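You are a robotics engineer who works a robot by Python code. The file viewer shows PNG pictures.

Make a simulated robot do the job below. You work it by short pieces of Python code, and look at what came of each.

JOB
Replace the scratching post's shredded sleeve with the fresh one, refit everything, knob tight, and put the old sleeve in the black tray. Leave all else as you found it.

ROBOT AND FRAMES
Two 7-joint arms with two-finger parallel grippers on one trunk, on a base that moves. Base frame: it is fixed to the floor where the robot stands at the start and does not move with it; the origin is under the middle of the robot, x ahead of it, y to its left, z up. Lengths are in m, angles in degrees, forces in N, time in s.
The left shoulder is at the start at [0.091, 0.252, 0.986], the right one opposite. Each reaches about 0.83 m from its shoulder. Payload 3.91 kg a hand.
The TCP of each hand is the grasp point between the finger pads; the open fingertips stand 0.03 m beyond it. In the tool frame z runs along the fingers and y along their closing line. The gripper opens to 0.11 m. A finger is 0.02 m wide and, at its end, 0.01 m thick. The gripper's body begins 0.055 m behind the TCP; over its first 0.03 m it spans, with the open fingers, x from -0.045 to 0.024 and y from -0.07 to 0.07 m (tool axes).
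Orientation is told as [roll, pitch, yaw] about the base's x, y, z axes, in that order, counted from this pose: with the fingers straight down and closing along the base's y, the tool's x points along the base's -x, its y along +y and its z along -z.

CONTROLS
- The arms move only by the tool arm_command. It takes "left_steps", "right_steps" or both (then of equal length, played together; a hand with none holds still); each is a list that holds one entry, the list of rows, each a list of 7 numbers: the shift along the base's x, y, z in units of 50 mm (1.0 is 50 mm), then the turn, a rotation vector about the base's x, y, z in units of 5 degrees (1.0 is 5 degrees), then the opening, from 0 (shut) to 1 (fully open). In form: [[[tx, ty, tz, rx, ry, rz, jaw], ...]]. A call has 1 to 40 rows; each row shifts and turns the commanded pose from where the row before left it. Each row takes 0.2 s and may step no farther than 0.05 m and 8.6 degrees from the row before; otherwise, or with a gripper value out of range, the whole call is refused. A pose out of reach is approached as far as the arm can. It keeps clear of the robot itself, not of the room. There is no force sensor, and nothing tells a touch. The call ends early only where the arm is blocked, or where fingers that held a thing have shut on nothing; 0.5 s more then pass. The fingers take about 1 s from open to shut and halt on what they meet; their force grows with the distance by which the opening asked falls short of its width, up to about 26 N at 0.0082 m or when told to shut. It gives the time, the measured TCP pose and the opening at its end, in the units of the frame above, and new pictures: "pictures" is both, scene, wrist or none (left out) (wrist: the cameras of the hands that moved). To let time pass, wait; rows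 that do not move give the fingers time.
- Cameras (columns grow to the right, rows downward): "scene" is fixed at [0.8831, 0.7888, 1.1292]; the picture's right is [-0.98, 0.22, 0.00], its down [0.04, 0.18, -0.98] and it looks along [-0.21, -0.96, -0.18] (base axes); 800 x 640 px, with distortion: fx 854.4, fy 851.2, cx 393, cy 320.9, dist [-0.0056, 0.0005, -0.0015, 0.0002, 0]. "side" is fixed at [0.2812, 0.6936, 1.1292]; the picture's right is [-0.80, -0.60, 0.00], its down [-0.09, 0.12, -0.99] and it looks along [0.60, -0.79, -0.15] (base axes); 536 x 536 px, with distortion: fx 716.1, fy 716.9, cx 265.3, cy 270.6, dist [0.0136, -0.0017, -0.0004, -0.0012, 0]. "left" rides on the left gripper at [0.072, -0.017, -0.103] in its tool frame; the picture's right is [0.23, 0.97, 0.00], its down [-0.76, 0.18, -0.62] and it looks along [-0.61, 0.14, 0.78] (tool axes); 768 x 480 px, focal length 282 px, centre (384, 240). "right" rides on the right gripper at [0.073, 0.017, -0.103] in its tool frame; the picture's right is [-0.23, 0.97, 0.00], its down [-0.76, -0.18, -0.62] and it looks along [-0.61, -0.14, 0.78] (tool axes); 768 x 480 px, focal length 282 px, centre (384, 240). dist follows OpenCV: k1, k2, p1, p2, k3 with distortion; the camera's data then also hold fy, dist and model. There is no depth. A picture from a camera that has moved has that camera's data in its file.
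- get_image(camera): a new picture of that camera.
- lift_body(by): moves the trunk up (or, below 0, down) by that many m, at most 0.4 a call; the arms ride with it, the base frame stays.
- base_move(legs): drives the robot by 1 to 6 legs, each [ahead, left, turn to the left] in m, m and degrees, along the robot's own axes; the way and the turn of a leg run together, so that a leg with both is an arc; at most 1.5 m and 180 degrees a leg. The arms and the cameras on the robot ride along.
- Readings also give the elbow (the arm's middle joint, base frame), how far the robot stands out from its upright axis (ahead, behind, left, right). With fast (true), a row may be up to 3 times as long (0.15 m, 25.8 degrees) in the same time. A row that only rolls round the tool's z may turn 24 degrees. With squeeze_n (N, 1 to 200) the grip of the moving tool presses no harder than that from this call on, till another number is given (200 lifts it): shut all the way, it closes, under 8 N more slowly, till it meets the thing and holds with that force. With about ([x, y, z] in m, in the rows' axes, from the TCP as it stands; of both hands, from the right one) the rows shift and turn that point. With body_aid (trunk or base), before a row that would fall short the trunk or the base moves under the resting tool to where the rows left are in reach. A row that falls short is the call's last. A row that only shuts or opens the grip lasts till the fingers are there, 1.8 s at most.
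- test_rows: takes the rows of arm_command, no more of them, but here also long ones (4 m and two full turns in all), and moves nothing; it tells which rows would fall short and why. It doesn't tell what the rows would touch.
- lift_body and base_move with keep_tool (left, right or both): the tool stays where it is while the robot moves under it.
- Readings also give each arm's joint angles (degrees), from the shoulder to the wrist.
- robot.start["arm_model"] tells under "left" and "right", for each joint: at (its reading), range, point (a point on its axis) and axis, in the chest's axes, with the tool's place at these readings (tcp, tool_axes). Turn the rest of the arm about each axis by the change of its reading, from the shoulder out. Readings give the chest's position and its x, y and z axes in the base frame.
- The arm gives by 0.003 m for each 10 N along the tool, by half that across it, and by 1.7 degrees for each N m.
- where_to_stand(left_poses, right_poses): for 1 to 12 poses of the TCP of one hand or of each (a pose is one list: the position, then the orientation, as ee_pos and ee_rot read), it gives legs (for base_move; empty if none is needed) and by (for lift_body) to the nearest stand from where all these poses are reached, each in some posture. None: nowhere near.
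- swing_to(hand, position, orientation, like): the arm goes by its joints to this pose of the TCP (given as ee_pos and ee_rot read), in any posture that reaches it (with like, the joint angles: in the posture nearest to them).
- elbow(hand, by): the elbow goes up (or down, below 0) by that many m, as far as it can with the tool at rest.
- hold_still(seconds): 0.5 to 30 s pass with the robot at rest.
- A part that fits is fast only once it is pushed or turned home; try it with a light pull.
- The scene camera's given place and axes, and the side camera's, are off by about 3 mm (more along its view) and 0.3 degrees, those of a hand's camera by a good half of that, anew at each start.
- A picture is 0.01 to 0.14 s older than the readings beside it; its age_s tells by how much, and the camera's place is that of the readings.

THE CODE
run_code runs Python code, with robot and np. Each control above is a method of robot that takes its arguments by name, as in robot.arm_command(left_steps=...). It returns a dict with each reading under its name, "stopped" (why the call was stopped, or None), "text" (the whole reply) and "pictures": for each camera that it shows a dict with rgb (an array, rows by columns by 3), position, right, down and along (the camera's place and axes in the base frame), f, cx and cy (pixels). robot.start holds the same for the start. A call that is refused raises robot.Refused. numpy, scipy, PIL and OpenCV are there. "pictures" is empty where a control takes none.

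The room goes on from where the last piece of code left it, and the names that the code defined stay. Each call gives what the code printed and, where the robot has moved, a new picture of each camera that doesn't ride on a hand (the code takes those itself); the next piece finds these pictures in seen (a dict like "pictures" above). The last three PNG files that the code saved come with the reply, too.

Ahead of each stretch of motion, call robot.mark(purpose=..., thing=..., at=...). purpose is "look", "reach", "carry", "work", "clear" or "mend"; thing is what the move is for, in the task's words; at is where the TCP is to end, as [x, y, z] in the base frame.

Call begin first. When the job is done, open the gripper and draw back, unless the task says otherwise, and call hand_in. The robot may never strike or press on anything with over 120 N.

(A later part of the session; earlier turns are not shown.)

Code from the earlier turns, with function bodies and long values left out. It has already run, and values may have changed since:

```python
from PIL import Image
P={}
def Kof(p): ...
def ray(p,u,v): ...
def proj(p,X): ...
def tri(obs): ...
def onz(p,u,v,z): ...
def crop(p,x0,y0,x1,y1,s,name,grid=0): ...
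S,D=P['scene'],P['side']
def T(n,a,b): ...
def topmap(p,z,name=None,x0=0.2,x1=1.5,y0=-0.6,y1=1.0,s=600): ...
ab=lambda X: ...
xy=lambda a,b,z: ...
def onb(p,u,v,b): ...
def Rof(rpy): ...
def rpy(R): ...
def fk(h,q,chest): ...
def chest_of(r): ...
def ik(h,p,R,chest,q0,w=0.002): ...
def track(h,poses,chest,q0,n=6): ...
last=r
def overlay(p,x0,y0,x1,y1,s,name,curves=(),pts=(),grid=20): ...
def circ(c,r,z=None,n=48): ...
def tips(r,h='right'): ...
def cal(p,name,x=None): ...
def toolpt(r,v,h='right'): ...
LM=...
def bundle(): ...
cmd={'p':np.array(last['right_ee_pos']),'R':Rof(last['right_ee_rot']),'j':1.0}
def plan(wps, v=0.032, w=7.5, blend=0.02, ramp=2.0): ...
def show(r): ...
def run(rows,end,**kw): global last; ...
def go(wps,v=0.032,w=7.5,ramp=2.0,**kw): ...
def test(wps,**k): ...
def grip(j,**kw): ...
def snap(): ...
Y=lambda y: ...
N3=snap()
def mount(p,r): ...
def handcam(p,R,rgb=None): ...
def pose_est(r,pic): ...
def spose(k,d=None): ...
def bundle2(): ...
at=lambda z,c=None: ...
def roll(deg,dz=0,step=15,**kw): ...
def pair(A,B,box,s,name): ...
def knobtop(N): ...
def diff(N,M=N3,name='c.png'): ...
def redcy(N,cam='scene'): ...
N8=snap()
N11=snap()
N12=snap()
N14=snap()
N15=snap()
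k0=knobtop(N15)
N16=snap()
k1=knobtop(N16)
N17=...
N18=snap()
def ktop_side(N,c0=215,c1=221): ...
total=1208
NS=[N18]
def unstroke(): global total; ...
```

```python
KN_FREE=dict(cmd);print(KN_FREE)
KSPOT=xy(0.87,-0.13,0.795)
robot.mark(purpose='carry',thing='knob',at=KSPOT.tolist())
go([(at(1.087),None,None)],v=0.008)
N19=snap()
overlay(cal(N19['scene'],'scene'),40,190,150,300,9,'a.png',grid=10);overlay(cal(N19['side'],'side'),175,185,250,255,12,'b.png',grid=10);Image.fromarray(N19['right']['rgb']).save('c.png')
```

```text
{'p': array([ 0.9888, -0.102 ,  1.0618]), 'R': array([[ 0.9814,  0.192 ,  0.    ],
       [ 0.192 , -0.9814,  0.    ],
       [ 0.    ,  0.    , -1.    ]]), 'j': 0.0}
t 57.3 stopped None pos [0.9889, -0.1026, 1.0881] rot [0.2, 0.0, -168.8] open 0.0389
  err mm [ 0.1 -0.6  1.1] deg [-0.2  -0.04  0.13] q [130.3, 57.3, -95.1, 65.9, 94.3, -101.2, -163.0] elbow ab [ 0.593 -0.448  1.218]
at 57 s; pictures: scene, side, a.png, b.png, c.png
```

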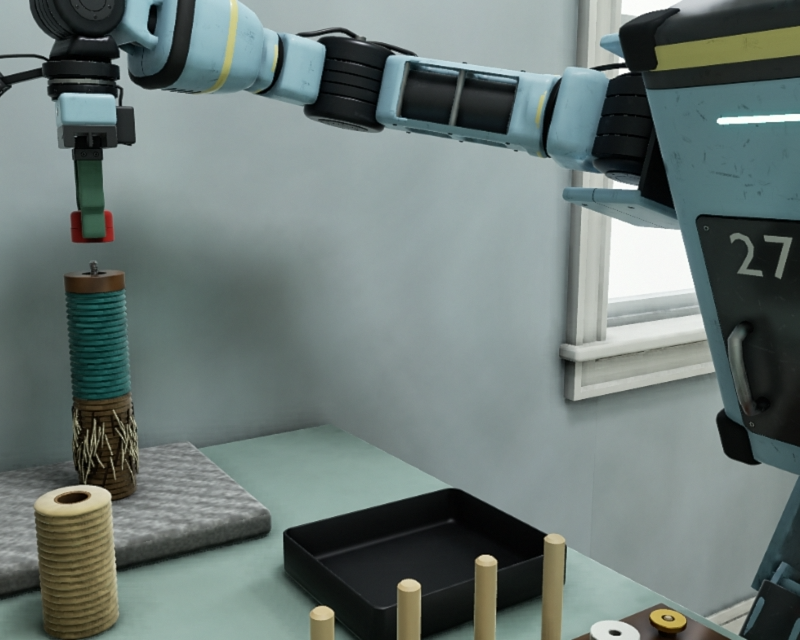

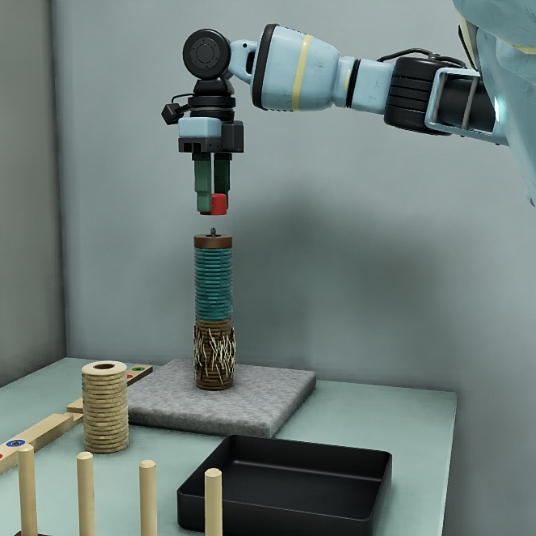

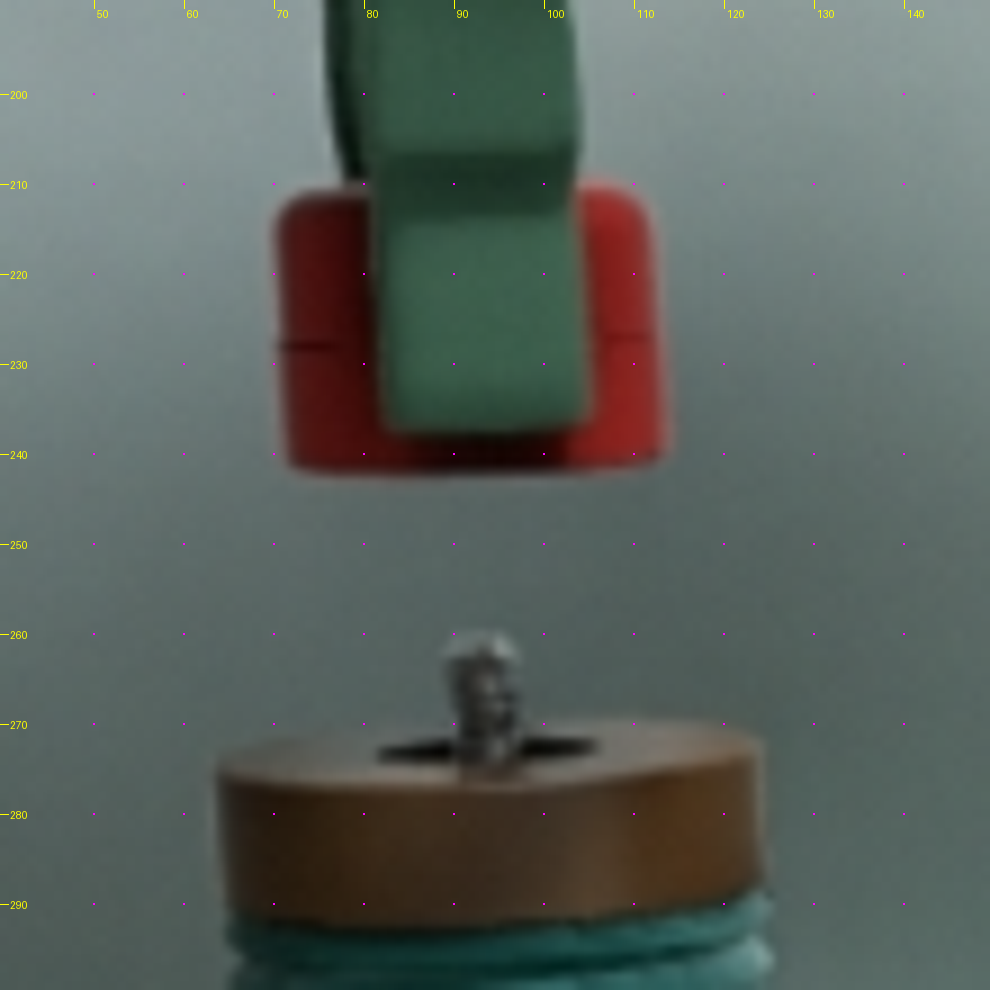

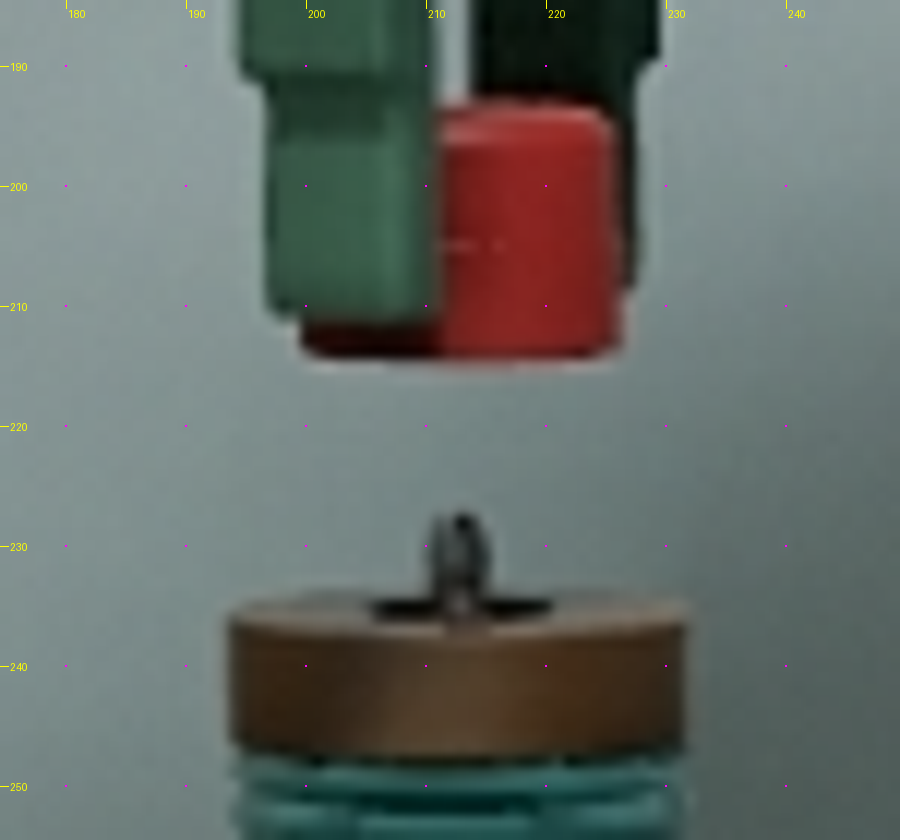

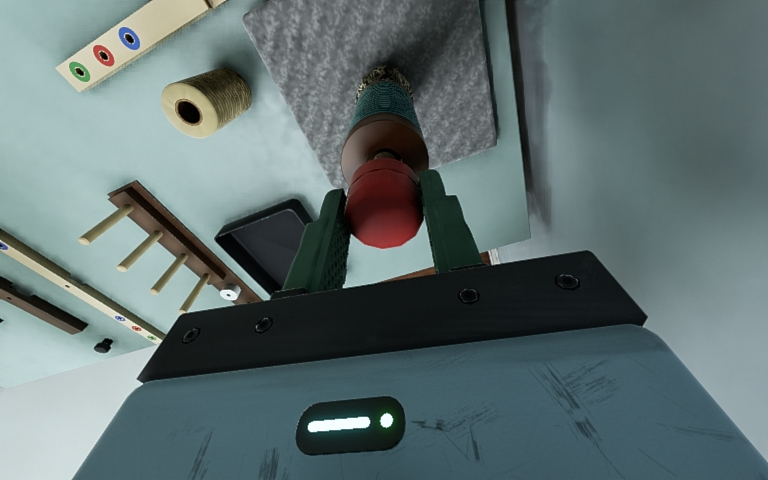

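```python
Sc,Dc=cal(S,'scene'),cal(D,'side')
def T(n,a,b):
    X,e=tri([(Sc,*a),(Dc,*b)]);print(n,X,'ab',ab(X)[:2],np.round(e,4));return X
STUD=T('stud top',(93.1,260),(212.6,227.3))
KB=T('knob bottom',(92.5,240.7),(212.9,213.7))
T('cap top',(94,273),(212.8,235.5));T('cap bot',(94.7,289),(212.9,246.3));T('teal bot',(101,394),(213.2,317.5));T('old bot',(107,489),(214.2,384.5))
T('fresh top',(72,497),(103.6,365.7));T('fresh bot',(80.5,620),(105.8,445))
T('base corner top',(189,442),(315,372));T('base corner2 top',(270,513),(270,424));T('table corner',(331,424),(456,392));T('tray c1',(452,489),(392,452));T('tray c2',(284,531),(229,435))
F=LM['freshtop']
overlay(cal(N19['scene'],'scene'),10,470,160,640,6,'a.png',[circ(F,.028),circ(F,.028,.758),circ(F,.012)])
def hc(N,r): return cal(handcam(*pose_est(r,N['right']),N['right']['rgb']),'right')
H19=hc(N19,last)
KSPOT=xy(0.705,-0.43,0);CSPOT=xy(0.705,-0.32,0);TSPOT=xy(0.94,-0.085,0)
overlay(cal(handcam(*spose('1'),P['right1']['rgb']),'right'),200,0,700,300,3,'b.png',[circ(KSPOT,.019,.758),circ(CSPOT,.028,.758),circ(TSPOT,.028,.758)],grid=0)
overlay(H19,0,0,560,330,2.5,'c.png',[circ(KSPOT,.019,.758),circ(CSPOT,.028,.758),circ(TSPOT,.028,.758),circ(F,.028),circ(F,.028,.758)],grid=0)
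track('right',[('k up',at(1.05,KSPOT),Y(180)),('k',at(.794,KSPOT),Y(180)),('c',at(.79,CSPOT),Y(180)),('teal up',at(1.15),Y(180)),('t',at(.86,TSPOT),Y(180))],chest_of(last),last['right_joint angles'])
test([(xy(0.76,-0.432,1.07),Y(183),None),(at(0.95,KSPOT),Y(180),None),(at(0.81,KSPOT),None,None),(at(0.794,KSPOT),None,None,0.008)])
```

```text
stud top [ 0.9884 -0.102   1.0322] ab [ 0.8939 -0.4339] [0.0005 0.0005]
knob bottom [ 0.9878 -0.1024  1.0518] ab [ 0.8933 -0.4341] [0.0001 0.0001]
cap top [ 0.9883 -0.1022  1.0195] ab [ 0.8938 -0.4341] [0.0001 0.0001]
cap bot [ 0.9887 -0.1026  1.0033] ab [ 0.894  -0.4345] [0.0001 0.0001]
teal bot [ 0.989  -0.1019  0.8947] ab [ 0.8945 -0.434 ] [0.0001 0.0001]
old bot [ 0.9892 -0.1033  0.7901] ab [ 0.8943 -0.4354] [0.0011 0.0011]
fresh top [0.9904 0.1098 0.868 ] ab [ 0.9683 -0.2356] [0.0002 0.0002]
fresh bot [0.9908 0.11   0.7612] ab [ 0.9687 -0.2355] [0.0004 0.0004]
base corner top [ 0.9075 -0.2605  0.7856] ab [ 0.7637 -0.5552] [0.0004 0.0004]
base corner2 top [ 0.8263 -0.0289  0.7833] ab [ 0.7666 -0.3098] [0.0021 0.0021]
table corner [ 0.7121 -0.3778  0.7601] ab [ 0.5399 -0.5985] [0.0005 0.0005]
tray c1 [ 0.6403 -0.0156  0.7975] ab [ 0.5963 -0.2337] [0.0014 0.0014]
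tray c2 [0.8203 0.0612 0.8007] ab [ 0.7918 -0.223 ] [0.0005 0.0005]
k up       [ 133.   91.  -94.  113.   95. -103. -138.] 0.0 elbow [ 0.418 -0.516  1.167] minb -0.516
k          [ 109.   84. -117.  106.   80.  -60. -136.] 0.0 elbow [ 0.453 -0.511  1.143] minb -0.516
c          [ 108.   75. -117.  118.   71.  -62. -112.] 0.0 elbow [ 0.506 -0.497  1.135] minb -0.51
teal up    [ 139.   54.  -99.   60.   97. -106. -154.] 0.0 elbow [ 0.599 -0.434  1.249] minb -0.501
t          [ 110.   22. -104.   69.   92.  -74. -113.] 0.0 elbow [ 0.716 -0.28   1.132] minb -0.435
17 every row is in reach
at 57 s; pictures: scene, side, a.png, b.png, c.png
```

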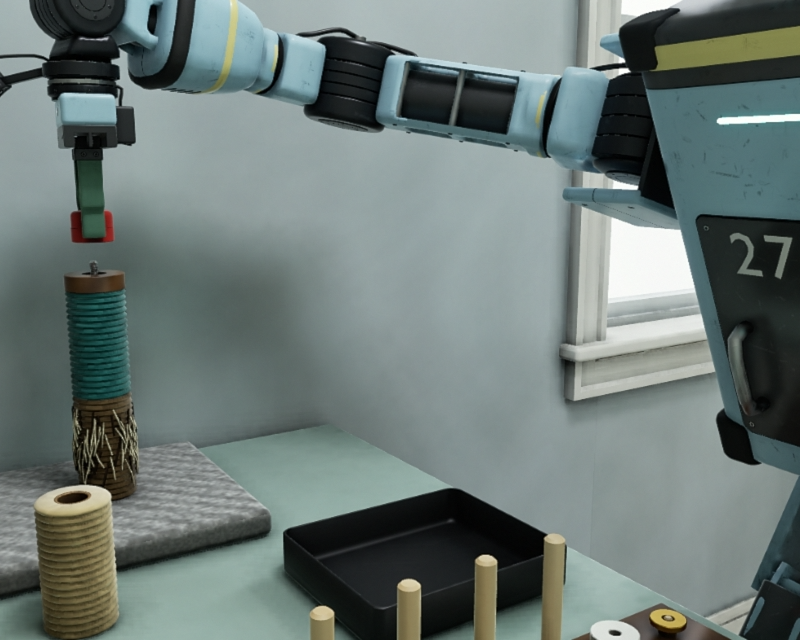

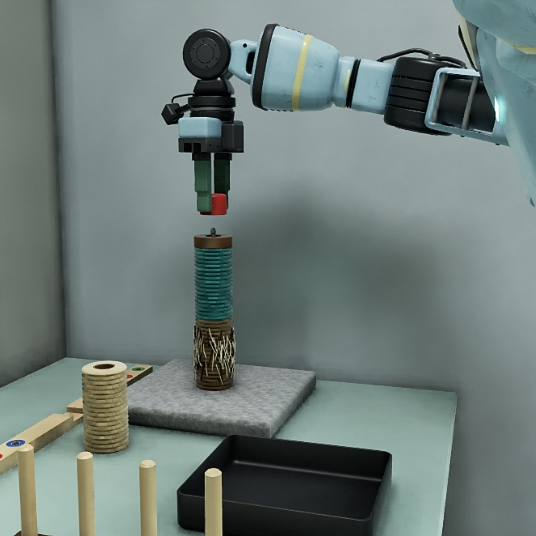

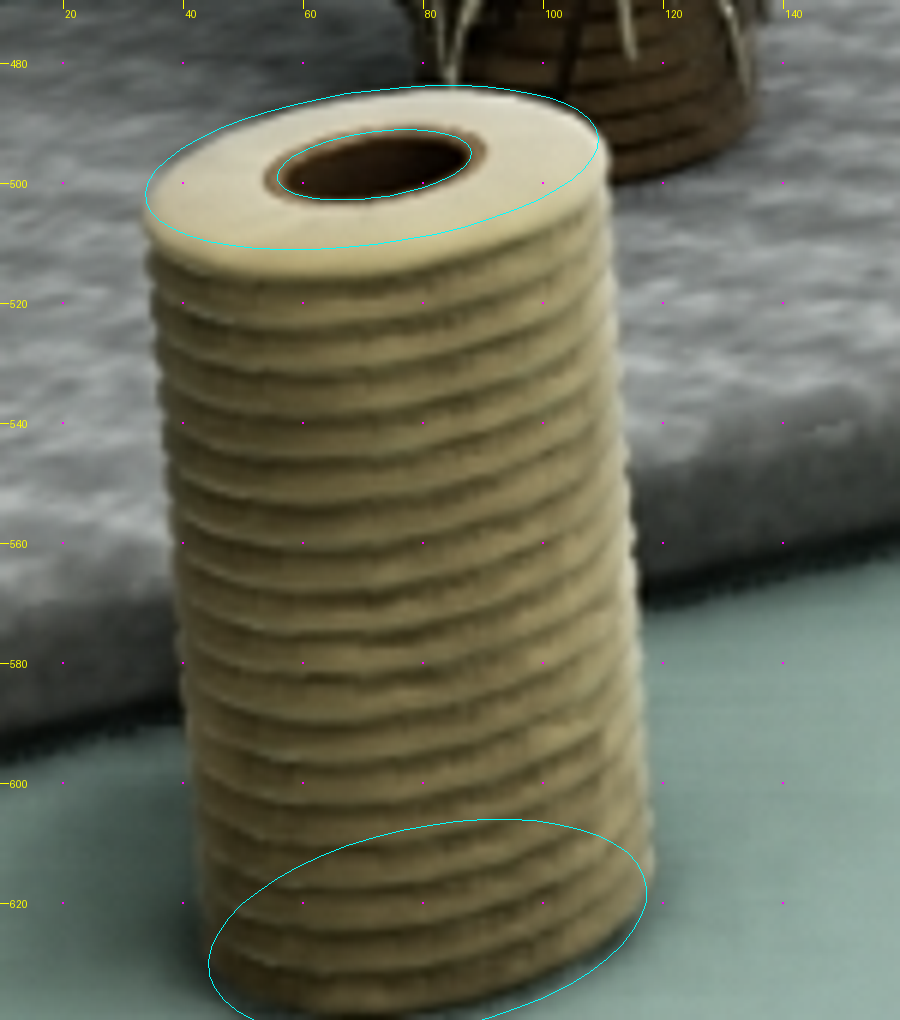

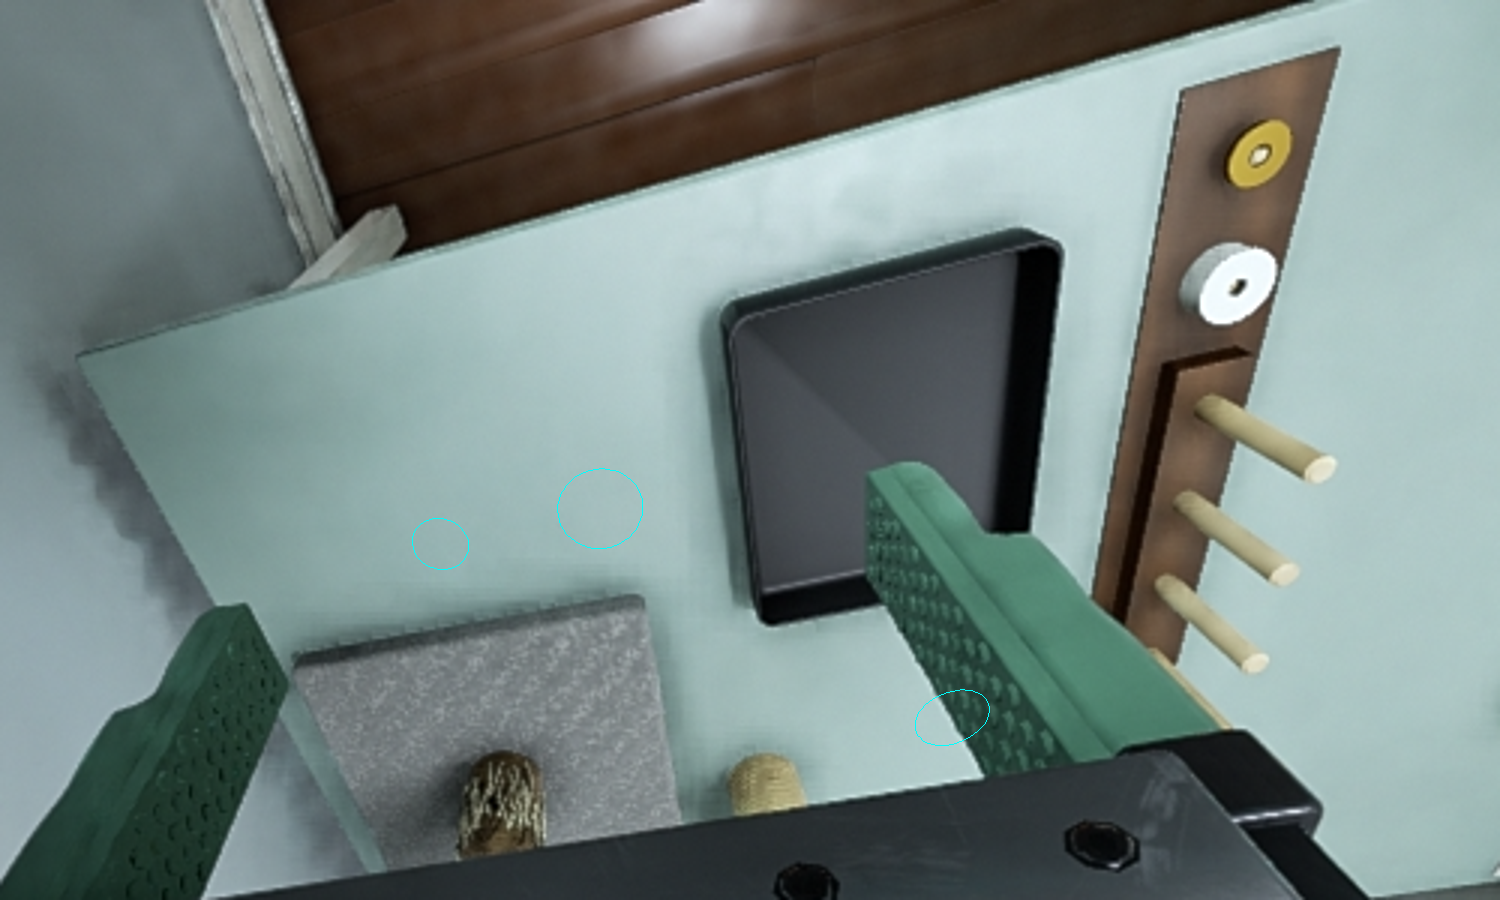

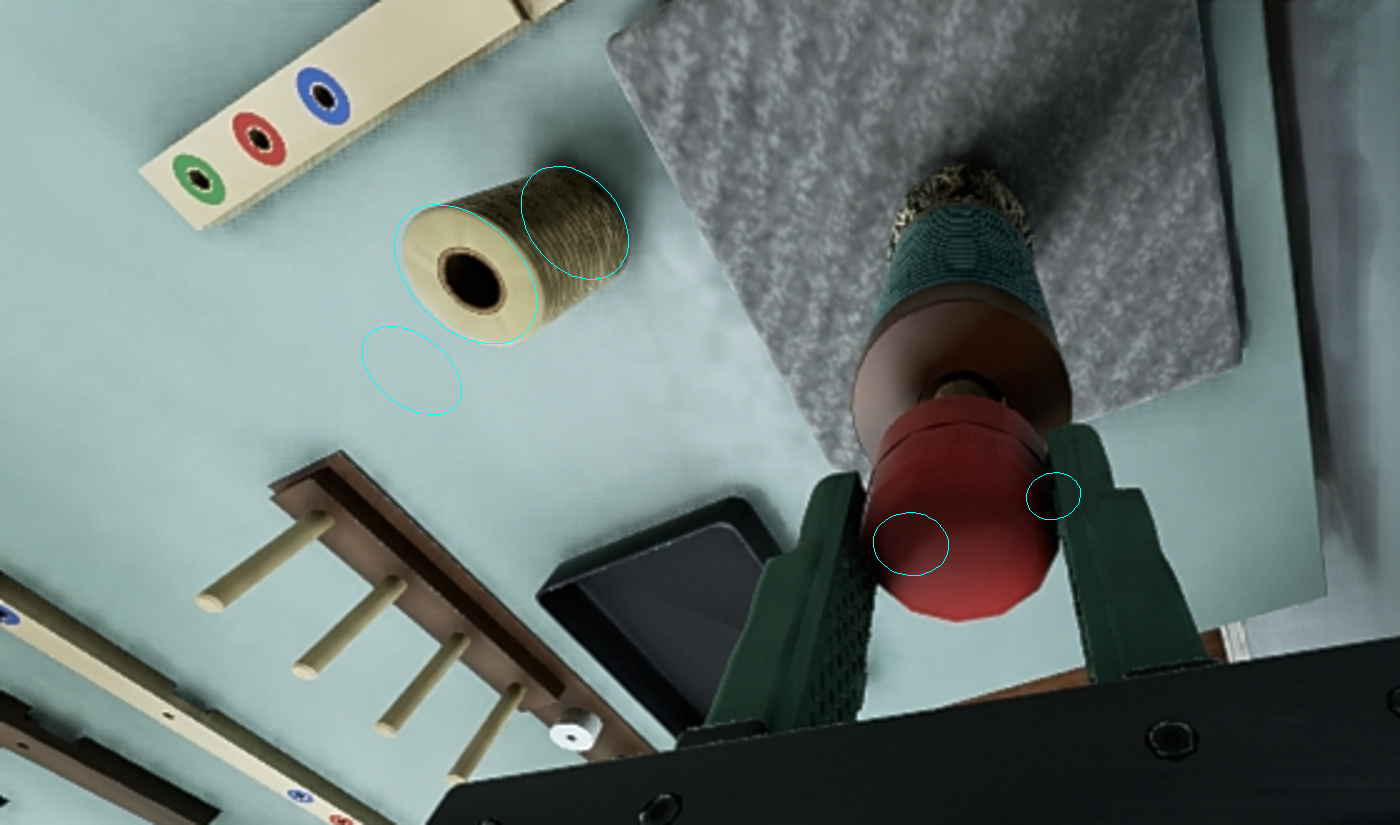

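```python
robot.mark(purpose='carry',thing='knob',at=at(0.7947,KSPOT).tolist())
go([(xy(0.75,-0.432,1.075),Y(186),None),(at(0.96,KSPOT),Y(185),None),(at(0.808,KSPOT),None,None),(at(0.7947,KSPOT),None,None,0.006)])
N20=snap();r20=last
Z=at(.760,KSPOT)
overlay(cal(N20['scene'],'scene'),220,400,340,500,8,'a.png',[circ(Z,.0195)]);overlay(hc(N20,last),200,50,560,330,3,'c.png',[circ(Z,.0195)],grid=0)
```

```text
t 61.3 stopped None pos [0.8108, -0.1646, 0.7948] rot [0.1, 0.0, -175.1] open 0.0389
  err mm [ 1.2 -1.7  0.1] deg [-0.1  -0.01 -0.1 ] q [112.0, 83.9, -119.8, 105.5, 80.3, -59.5, -141.1] elbow ab [ 0.452 -0.509  1.144]
at 61 s; pictures: scene, side, a.png, c.png
```

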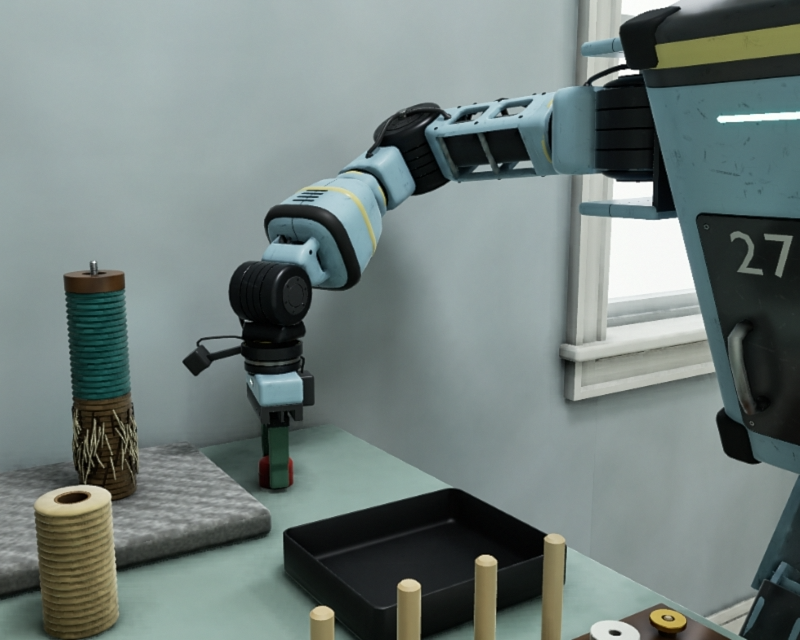

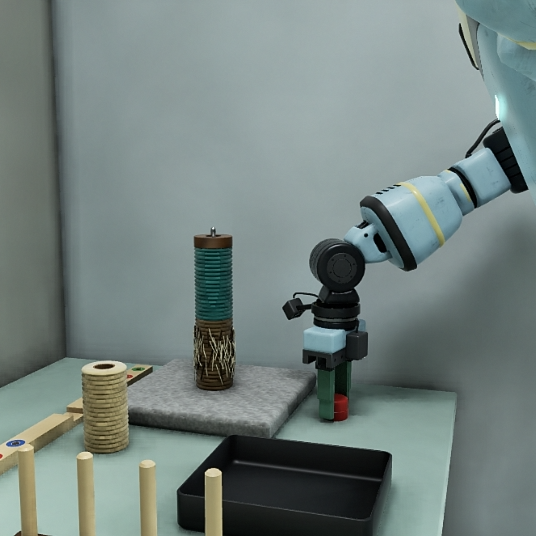

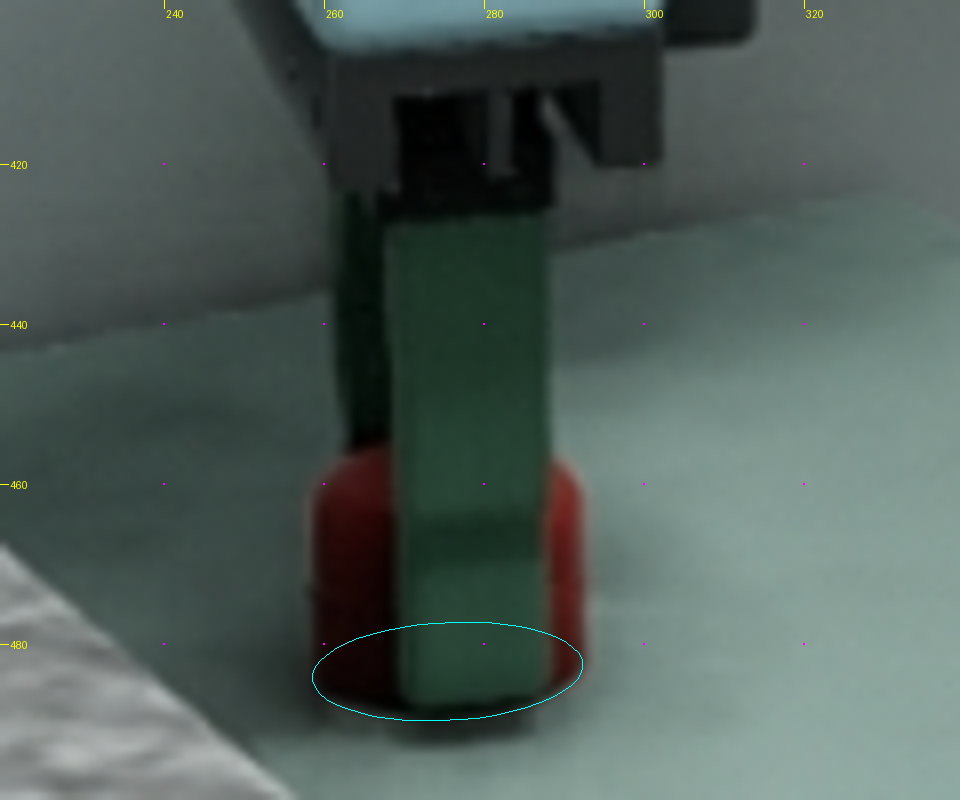

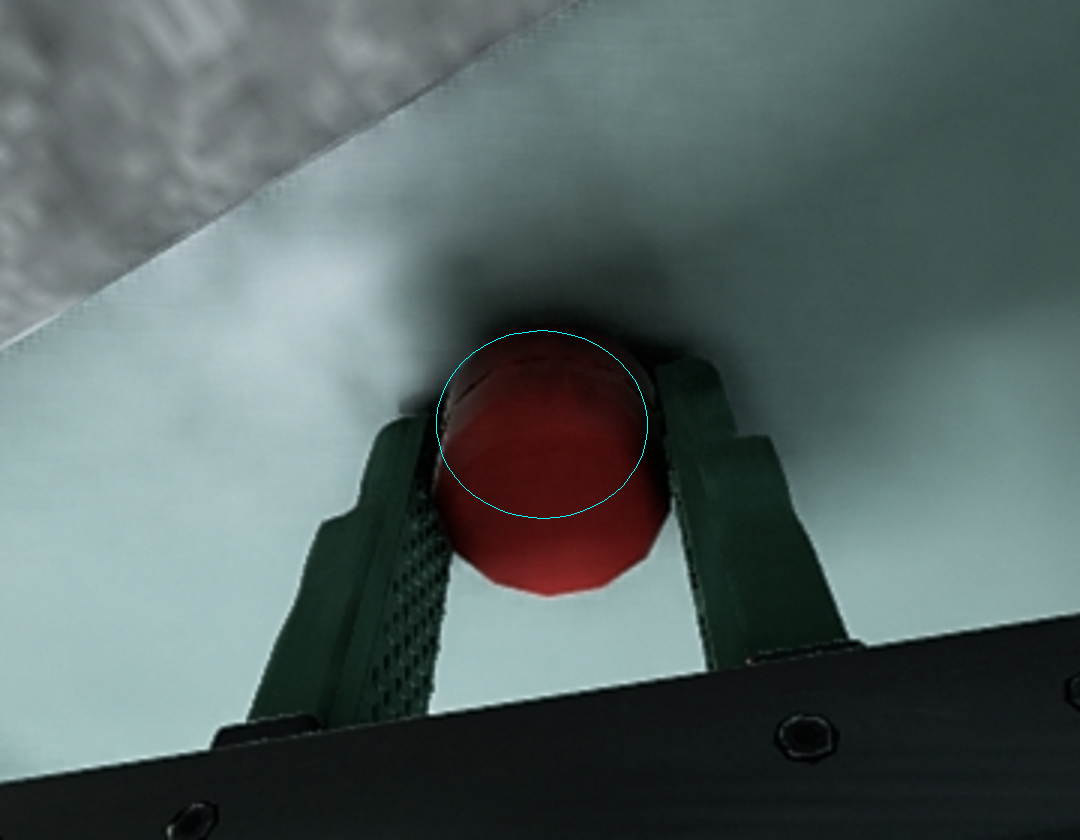

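```python
robot.mark(purpose='clear',thing='knob',at=at(0.7947,KSPOT).tolist())
grip(0.52)
robot.mark(purpose='reach',thing='wooden cap',at=at(1.036).tolist())
PC=np.array([0.9886,-0.1018])
go([(at(0.97,KSPOT),None,0.62),(xy(0.755,-0.432,1.08),None,0.7),(at(1.08),None,None),(at(1.036),None,None,0.016)])
N21=snap();r21=last
overlay(cal(N21['scene'],'scene'),40,220,150,320,9,'a.png',grid=10);overlay(cal(N21['side'],'side'),170,200,260,270,10,'b.png',grid=10)
overlay(hc(N21,last),260,80,520,290,4,'c.png',[circ(at(1.0195),.028)],grid=0)
```

```text
t 61.8 stopped None pos [0.8111, -0.1652, 0.7954] rot [0.1, 0.0, -175.1] open 0.0571
  err mm [ 1.5 -2.3  0.7] deg [-0.1  -0.01 -0.1 ] q [111.9, 84.0, -119.7, 105.5, 80.3, -59.5, -141.2] elbow ab [ 0.452 -0.509  1.144]
t 66.1 stopped None pos [0.9892, -0.103, 1.0368] rot [0.3, 0.0, -175.2] open 0.0771
  err mm [ 0.6 -1.2  0.8] deg [-0.3  -0.03 -0.2 ] q [125.6, 58.9, -97.7, 68.7, 94.5, -94.4, -155.6] elbow ab [ 0.59  -0.452  1.2  ]
at 66 s; pictures: scene, side, a.png, b.png, c.png
```

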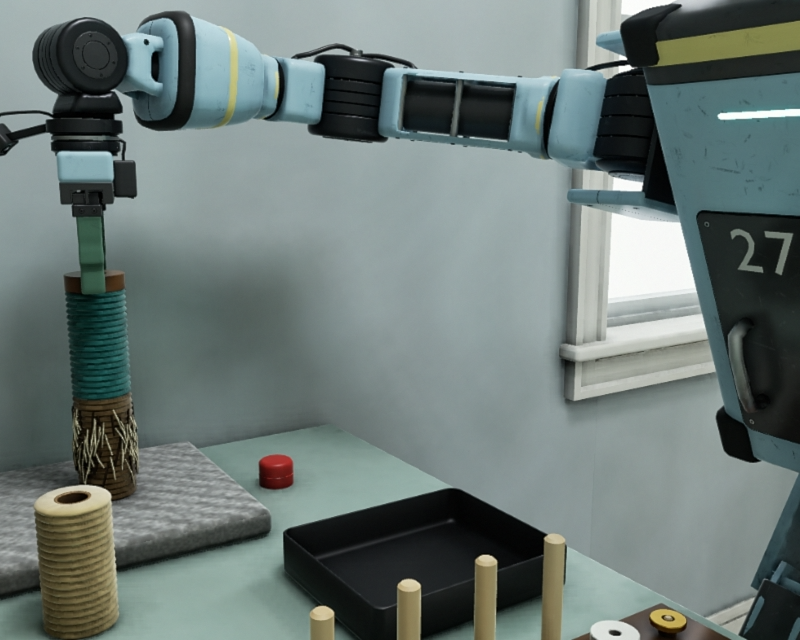

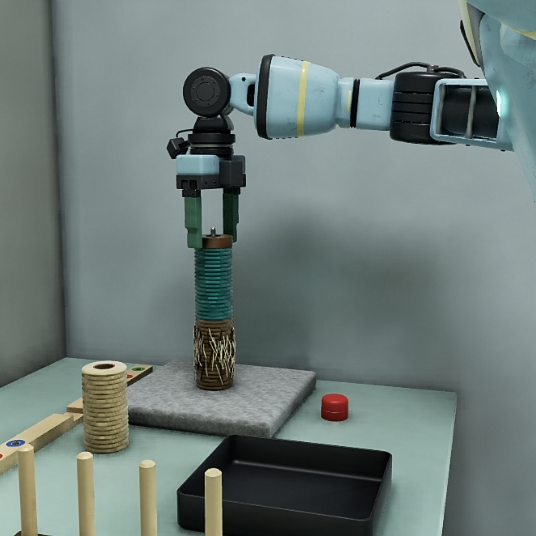

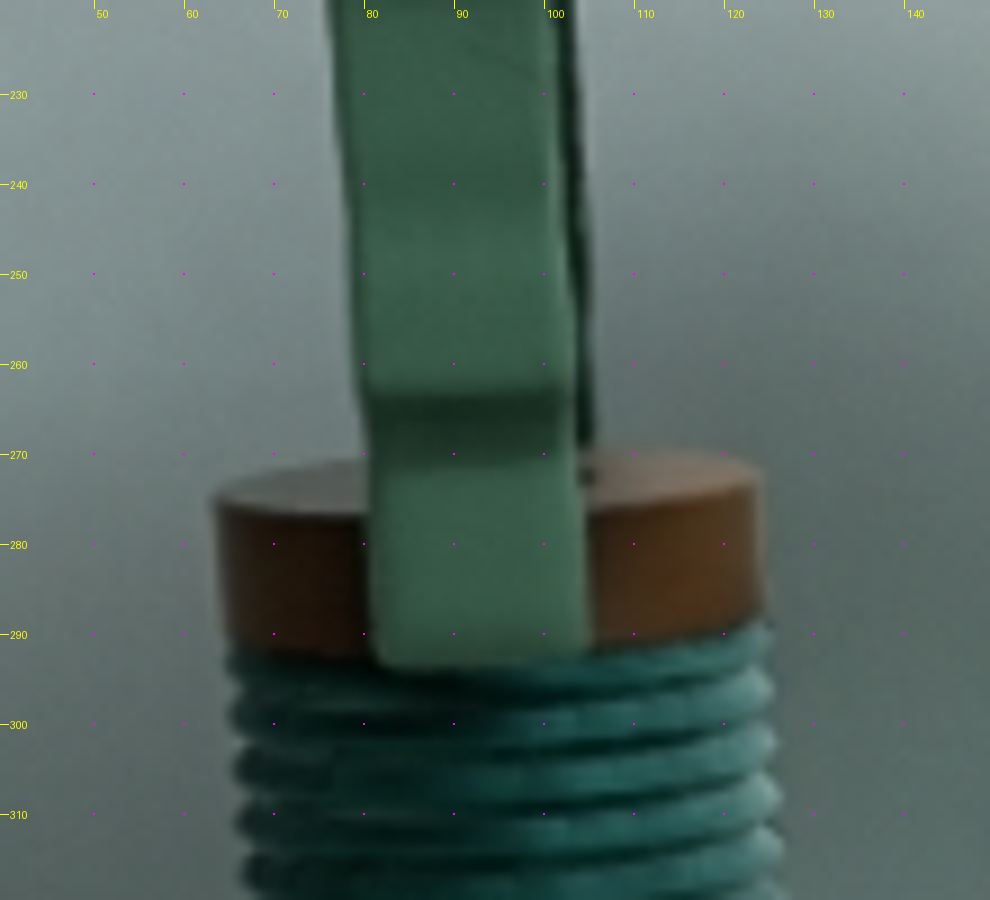

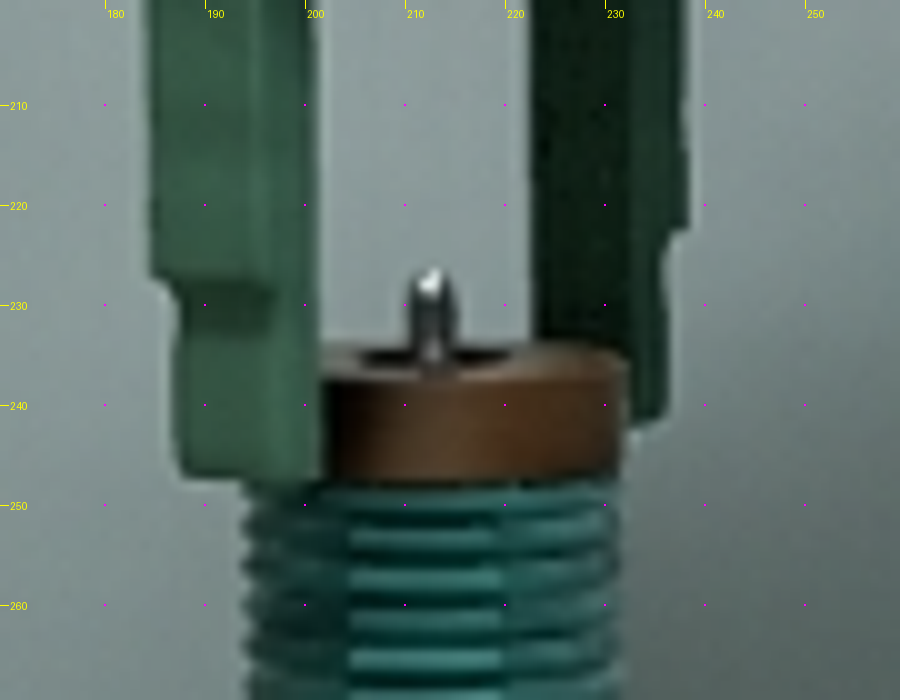

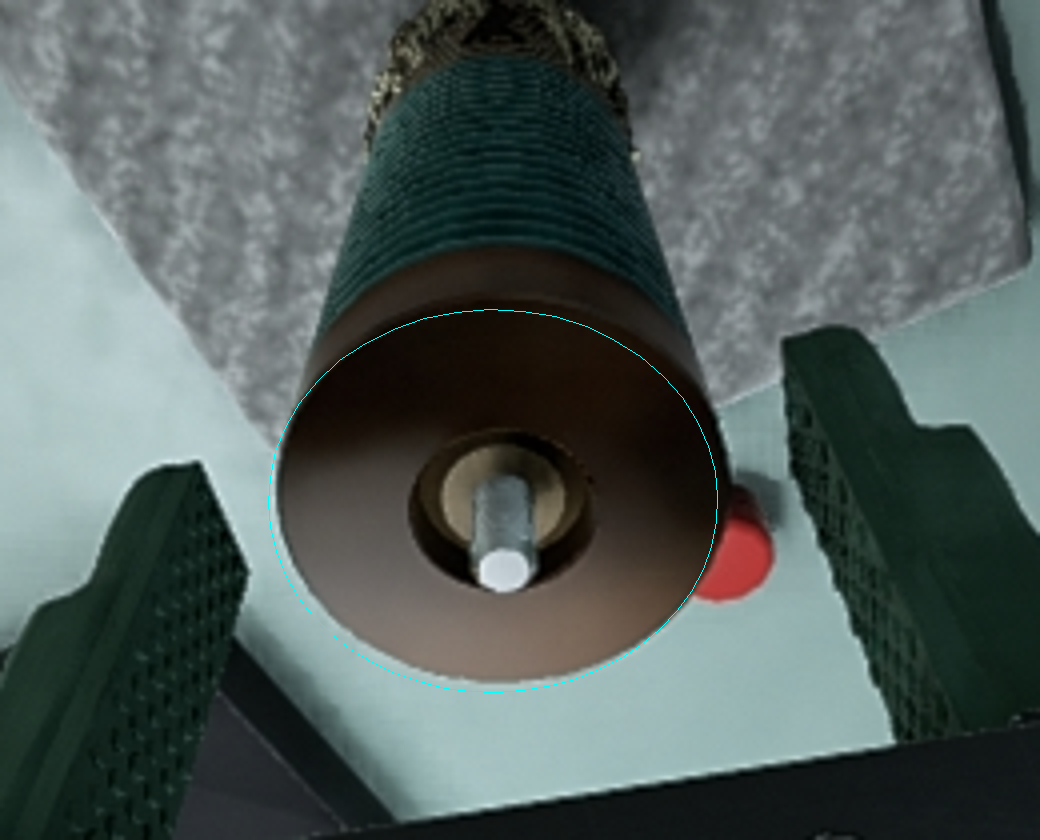

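```python
grip(0.0)
CAP_ON=dict(cmd);N22=snap();r22=last
robot.mark(purpose='carry',thing='wooden cap',at=at(0.7922,CSPOT).tolist())
go([(at(1.082),None,None)],v=0.012)
N23=snap();r23=last
overlay(cal(N23['scene'],'scene'),40,200,150,320,8,'a.png',grid=10);overlay(cal(N23['side'],'side'),170,185,260,270,10,'b.png',grid=10)
pair(N22['right'],N23['right'],(280,100,480,300),3.5,'c.png')
```

```text
t 67.1 stopped None pos [0.9884, -0.1026, 1.0365] rot [0.2, 0.0, -175.3] open 0.0551
  err mm [-0.2 -0.8  0.5] deg [-0.2  -0.02 -0.3 ] q [125.6, 58.9, -97.6, 68.7, 94.5, -94.5, -155.6] elbow ab [ 0.587 -0.454  1.199]
t 68.6 stopped None pos [0.9891, -0.1032, 1.0823] rot [0.3, 0.0, -175.2] open 0.0551
  err mm [ 0.5 -1.4  0.3] deg [-0.3  -0.03 -0.2 ] q [129.3, 57.5, -95.4, 66.1, 94.2, -100.3, -156.6] elbow ab [ 0.588 -0.449  1.217]
at 69 s; pictures: scene, side, a.png, b.png, c.png
```

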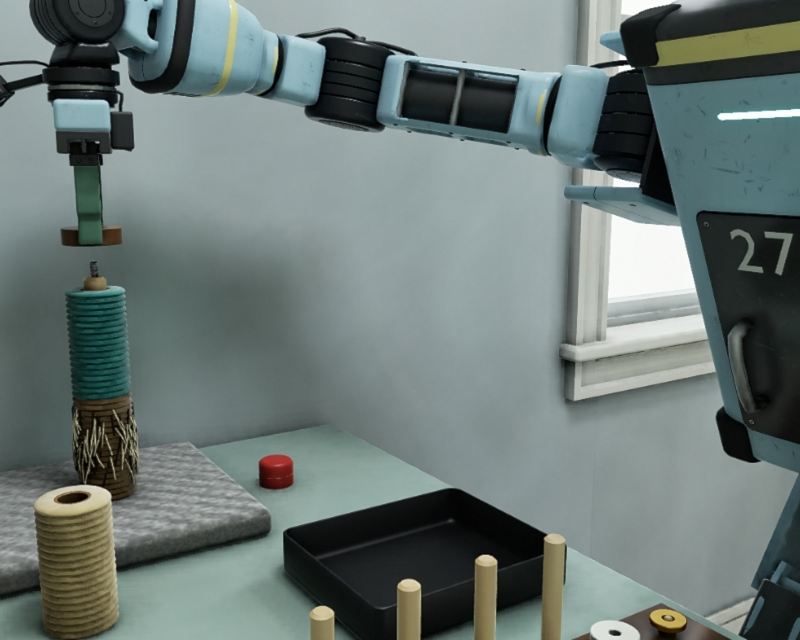

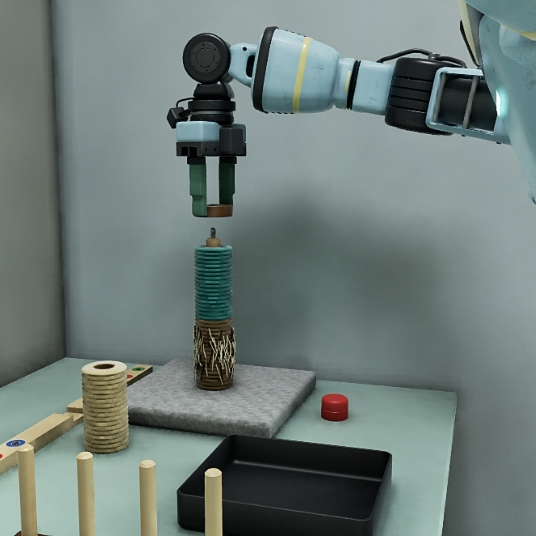

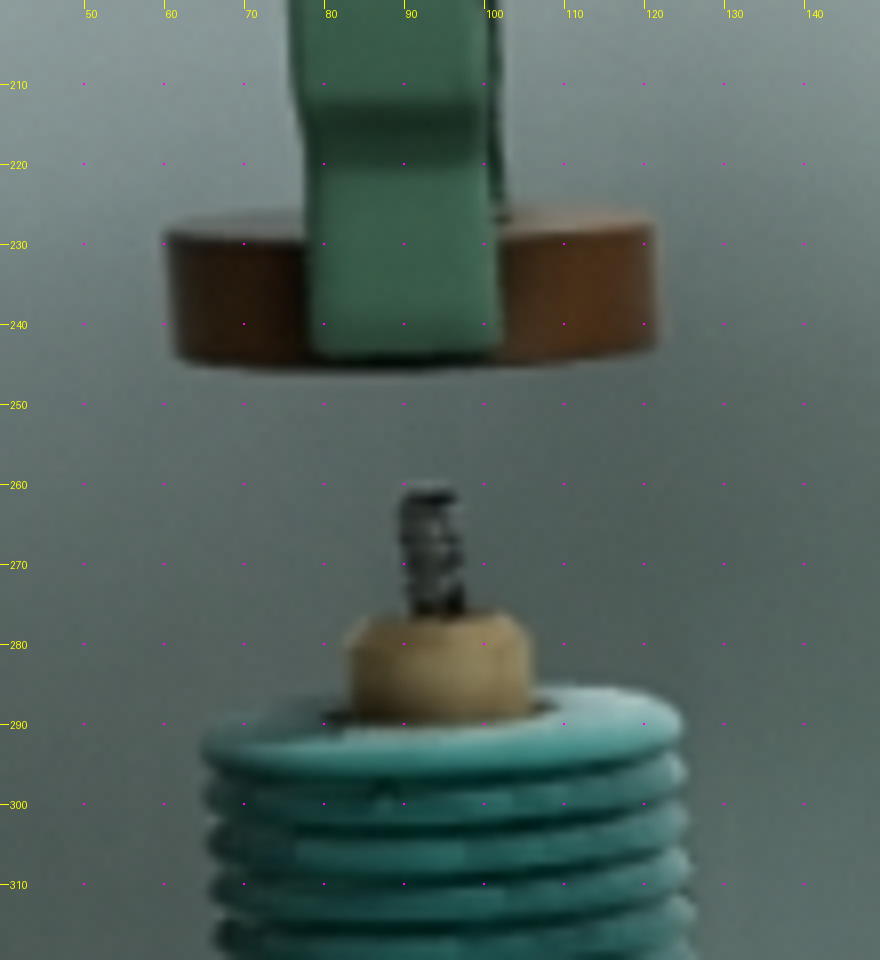

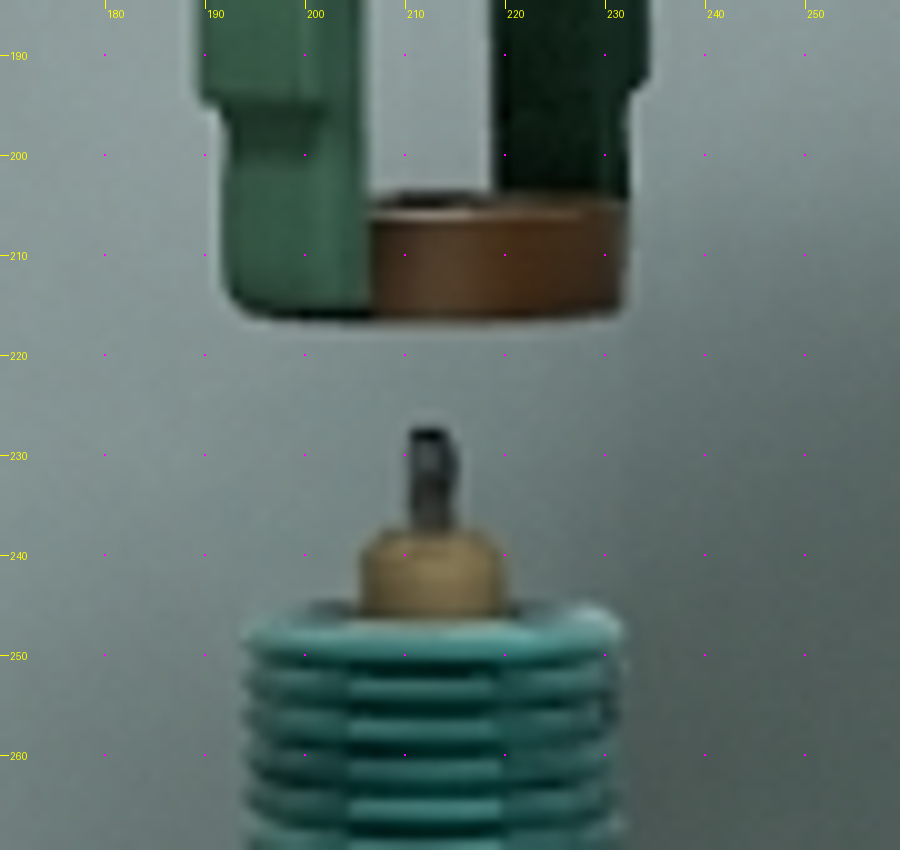

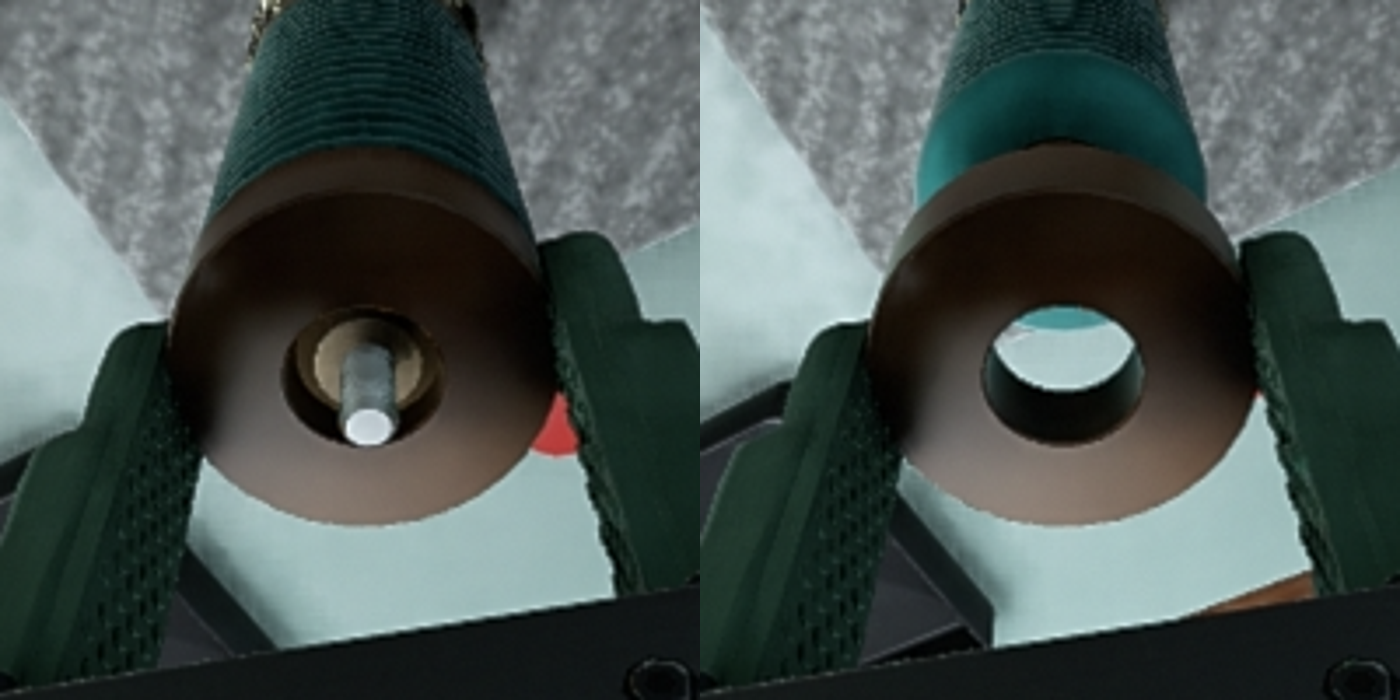

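```python
go([(xy(0.75,-0.35,1.07),None,None),(at(0.96,CSPOT),None,None),(at(0.806,CSPOT),None,None),(at(0.7922,CSPOT),None,None,0.006)])
N24=snap();r24=last
robot.mark(purpose='clear',thing='wooden cap',at=at(0.7922,CSPOT).tolist())
grip(0.68)
N25=snap();r25=last
PC=np.array([0.9885,-0.1025])
robot.mark(purpose='reach',thing='teal sleeve',at=at(0.992).tolist())
go([(at(0.97,CSPOT),None,0.7),(xy(0.755,-0.35,1.08),None,0.7),(at(1.08),None,None),(at(0.992),None,None,0.02)])
N26=snap();r26=last
pair(N24['right'],N25['right'],(260,100,500,300),3,'a.png')
overlay(cal(N26['side'],'side'),170,200,260,300,9,'b.png',grid=10)
overlay(cal(handcam(cmd['p'],cmd['R'],N26['right']['rgb']),'right'),240,100,540,330,4,'c.png',[circ(at(1.0015),.028),circ(at(1.0035),.012)],grid=0)
```

```text
t 72.7 stopped None pos [0.7728, -0.0614, 0.7929] rot [0.2, 0.0, -175.2] open 0.0551
  err mm [ 0.9 -1.8  0.7] deg [-0.2  -0.02 -0.2 ] q [104.4, 75.2, -113.4, 117.5, 71.0, -62.8, -117.7] elbow ab [ 0.503 -0.497  1.134]
t 73.5 stopped None pos [0.7727, -0.0614, 0.7928] rot [0.2, 0.0, -175.2] open 0.0749
  err mm [ 0.8 -1.8  0.6] deg [-0.2  -0.02 -0.2 ] q [104.4, 75.2, -113.3, 117.5, 71.0, -62.8, -117.7] elbow ab [ 0.501 -0.499  1.131]
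t 78.1 stopped None pos [0.9896, -0.1068, 0.9926] rot [0.0, -0.2, -175.3] open 0.078
  err mm [ 1.1 -4.3  0.6] deg [-0.02  0.2  -0.3 ] q [121.2, 59.4, -98.3, 68.8, 94.3, -89.5, -156.1] elbow ab [ 0.589 -0.456  1.184]
at 78 s; pictures: scene, side, a.png, b.png, c.png
```

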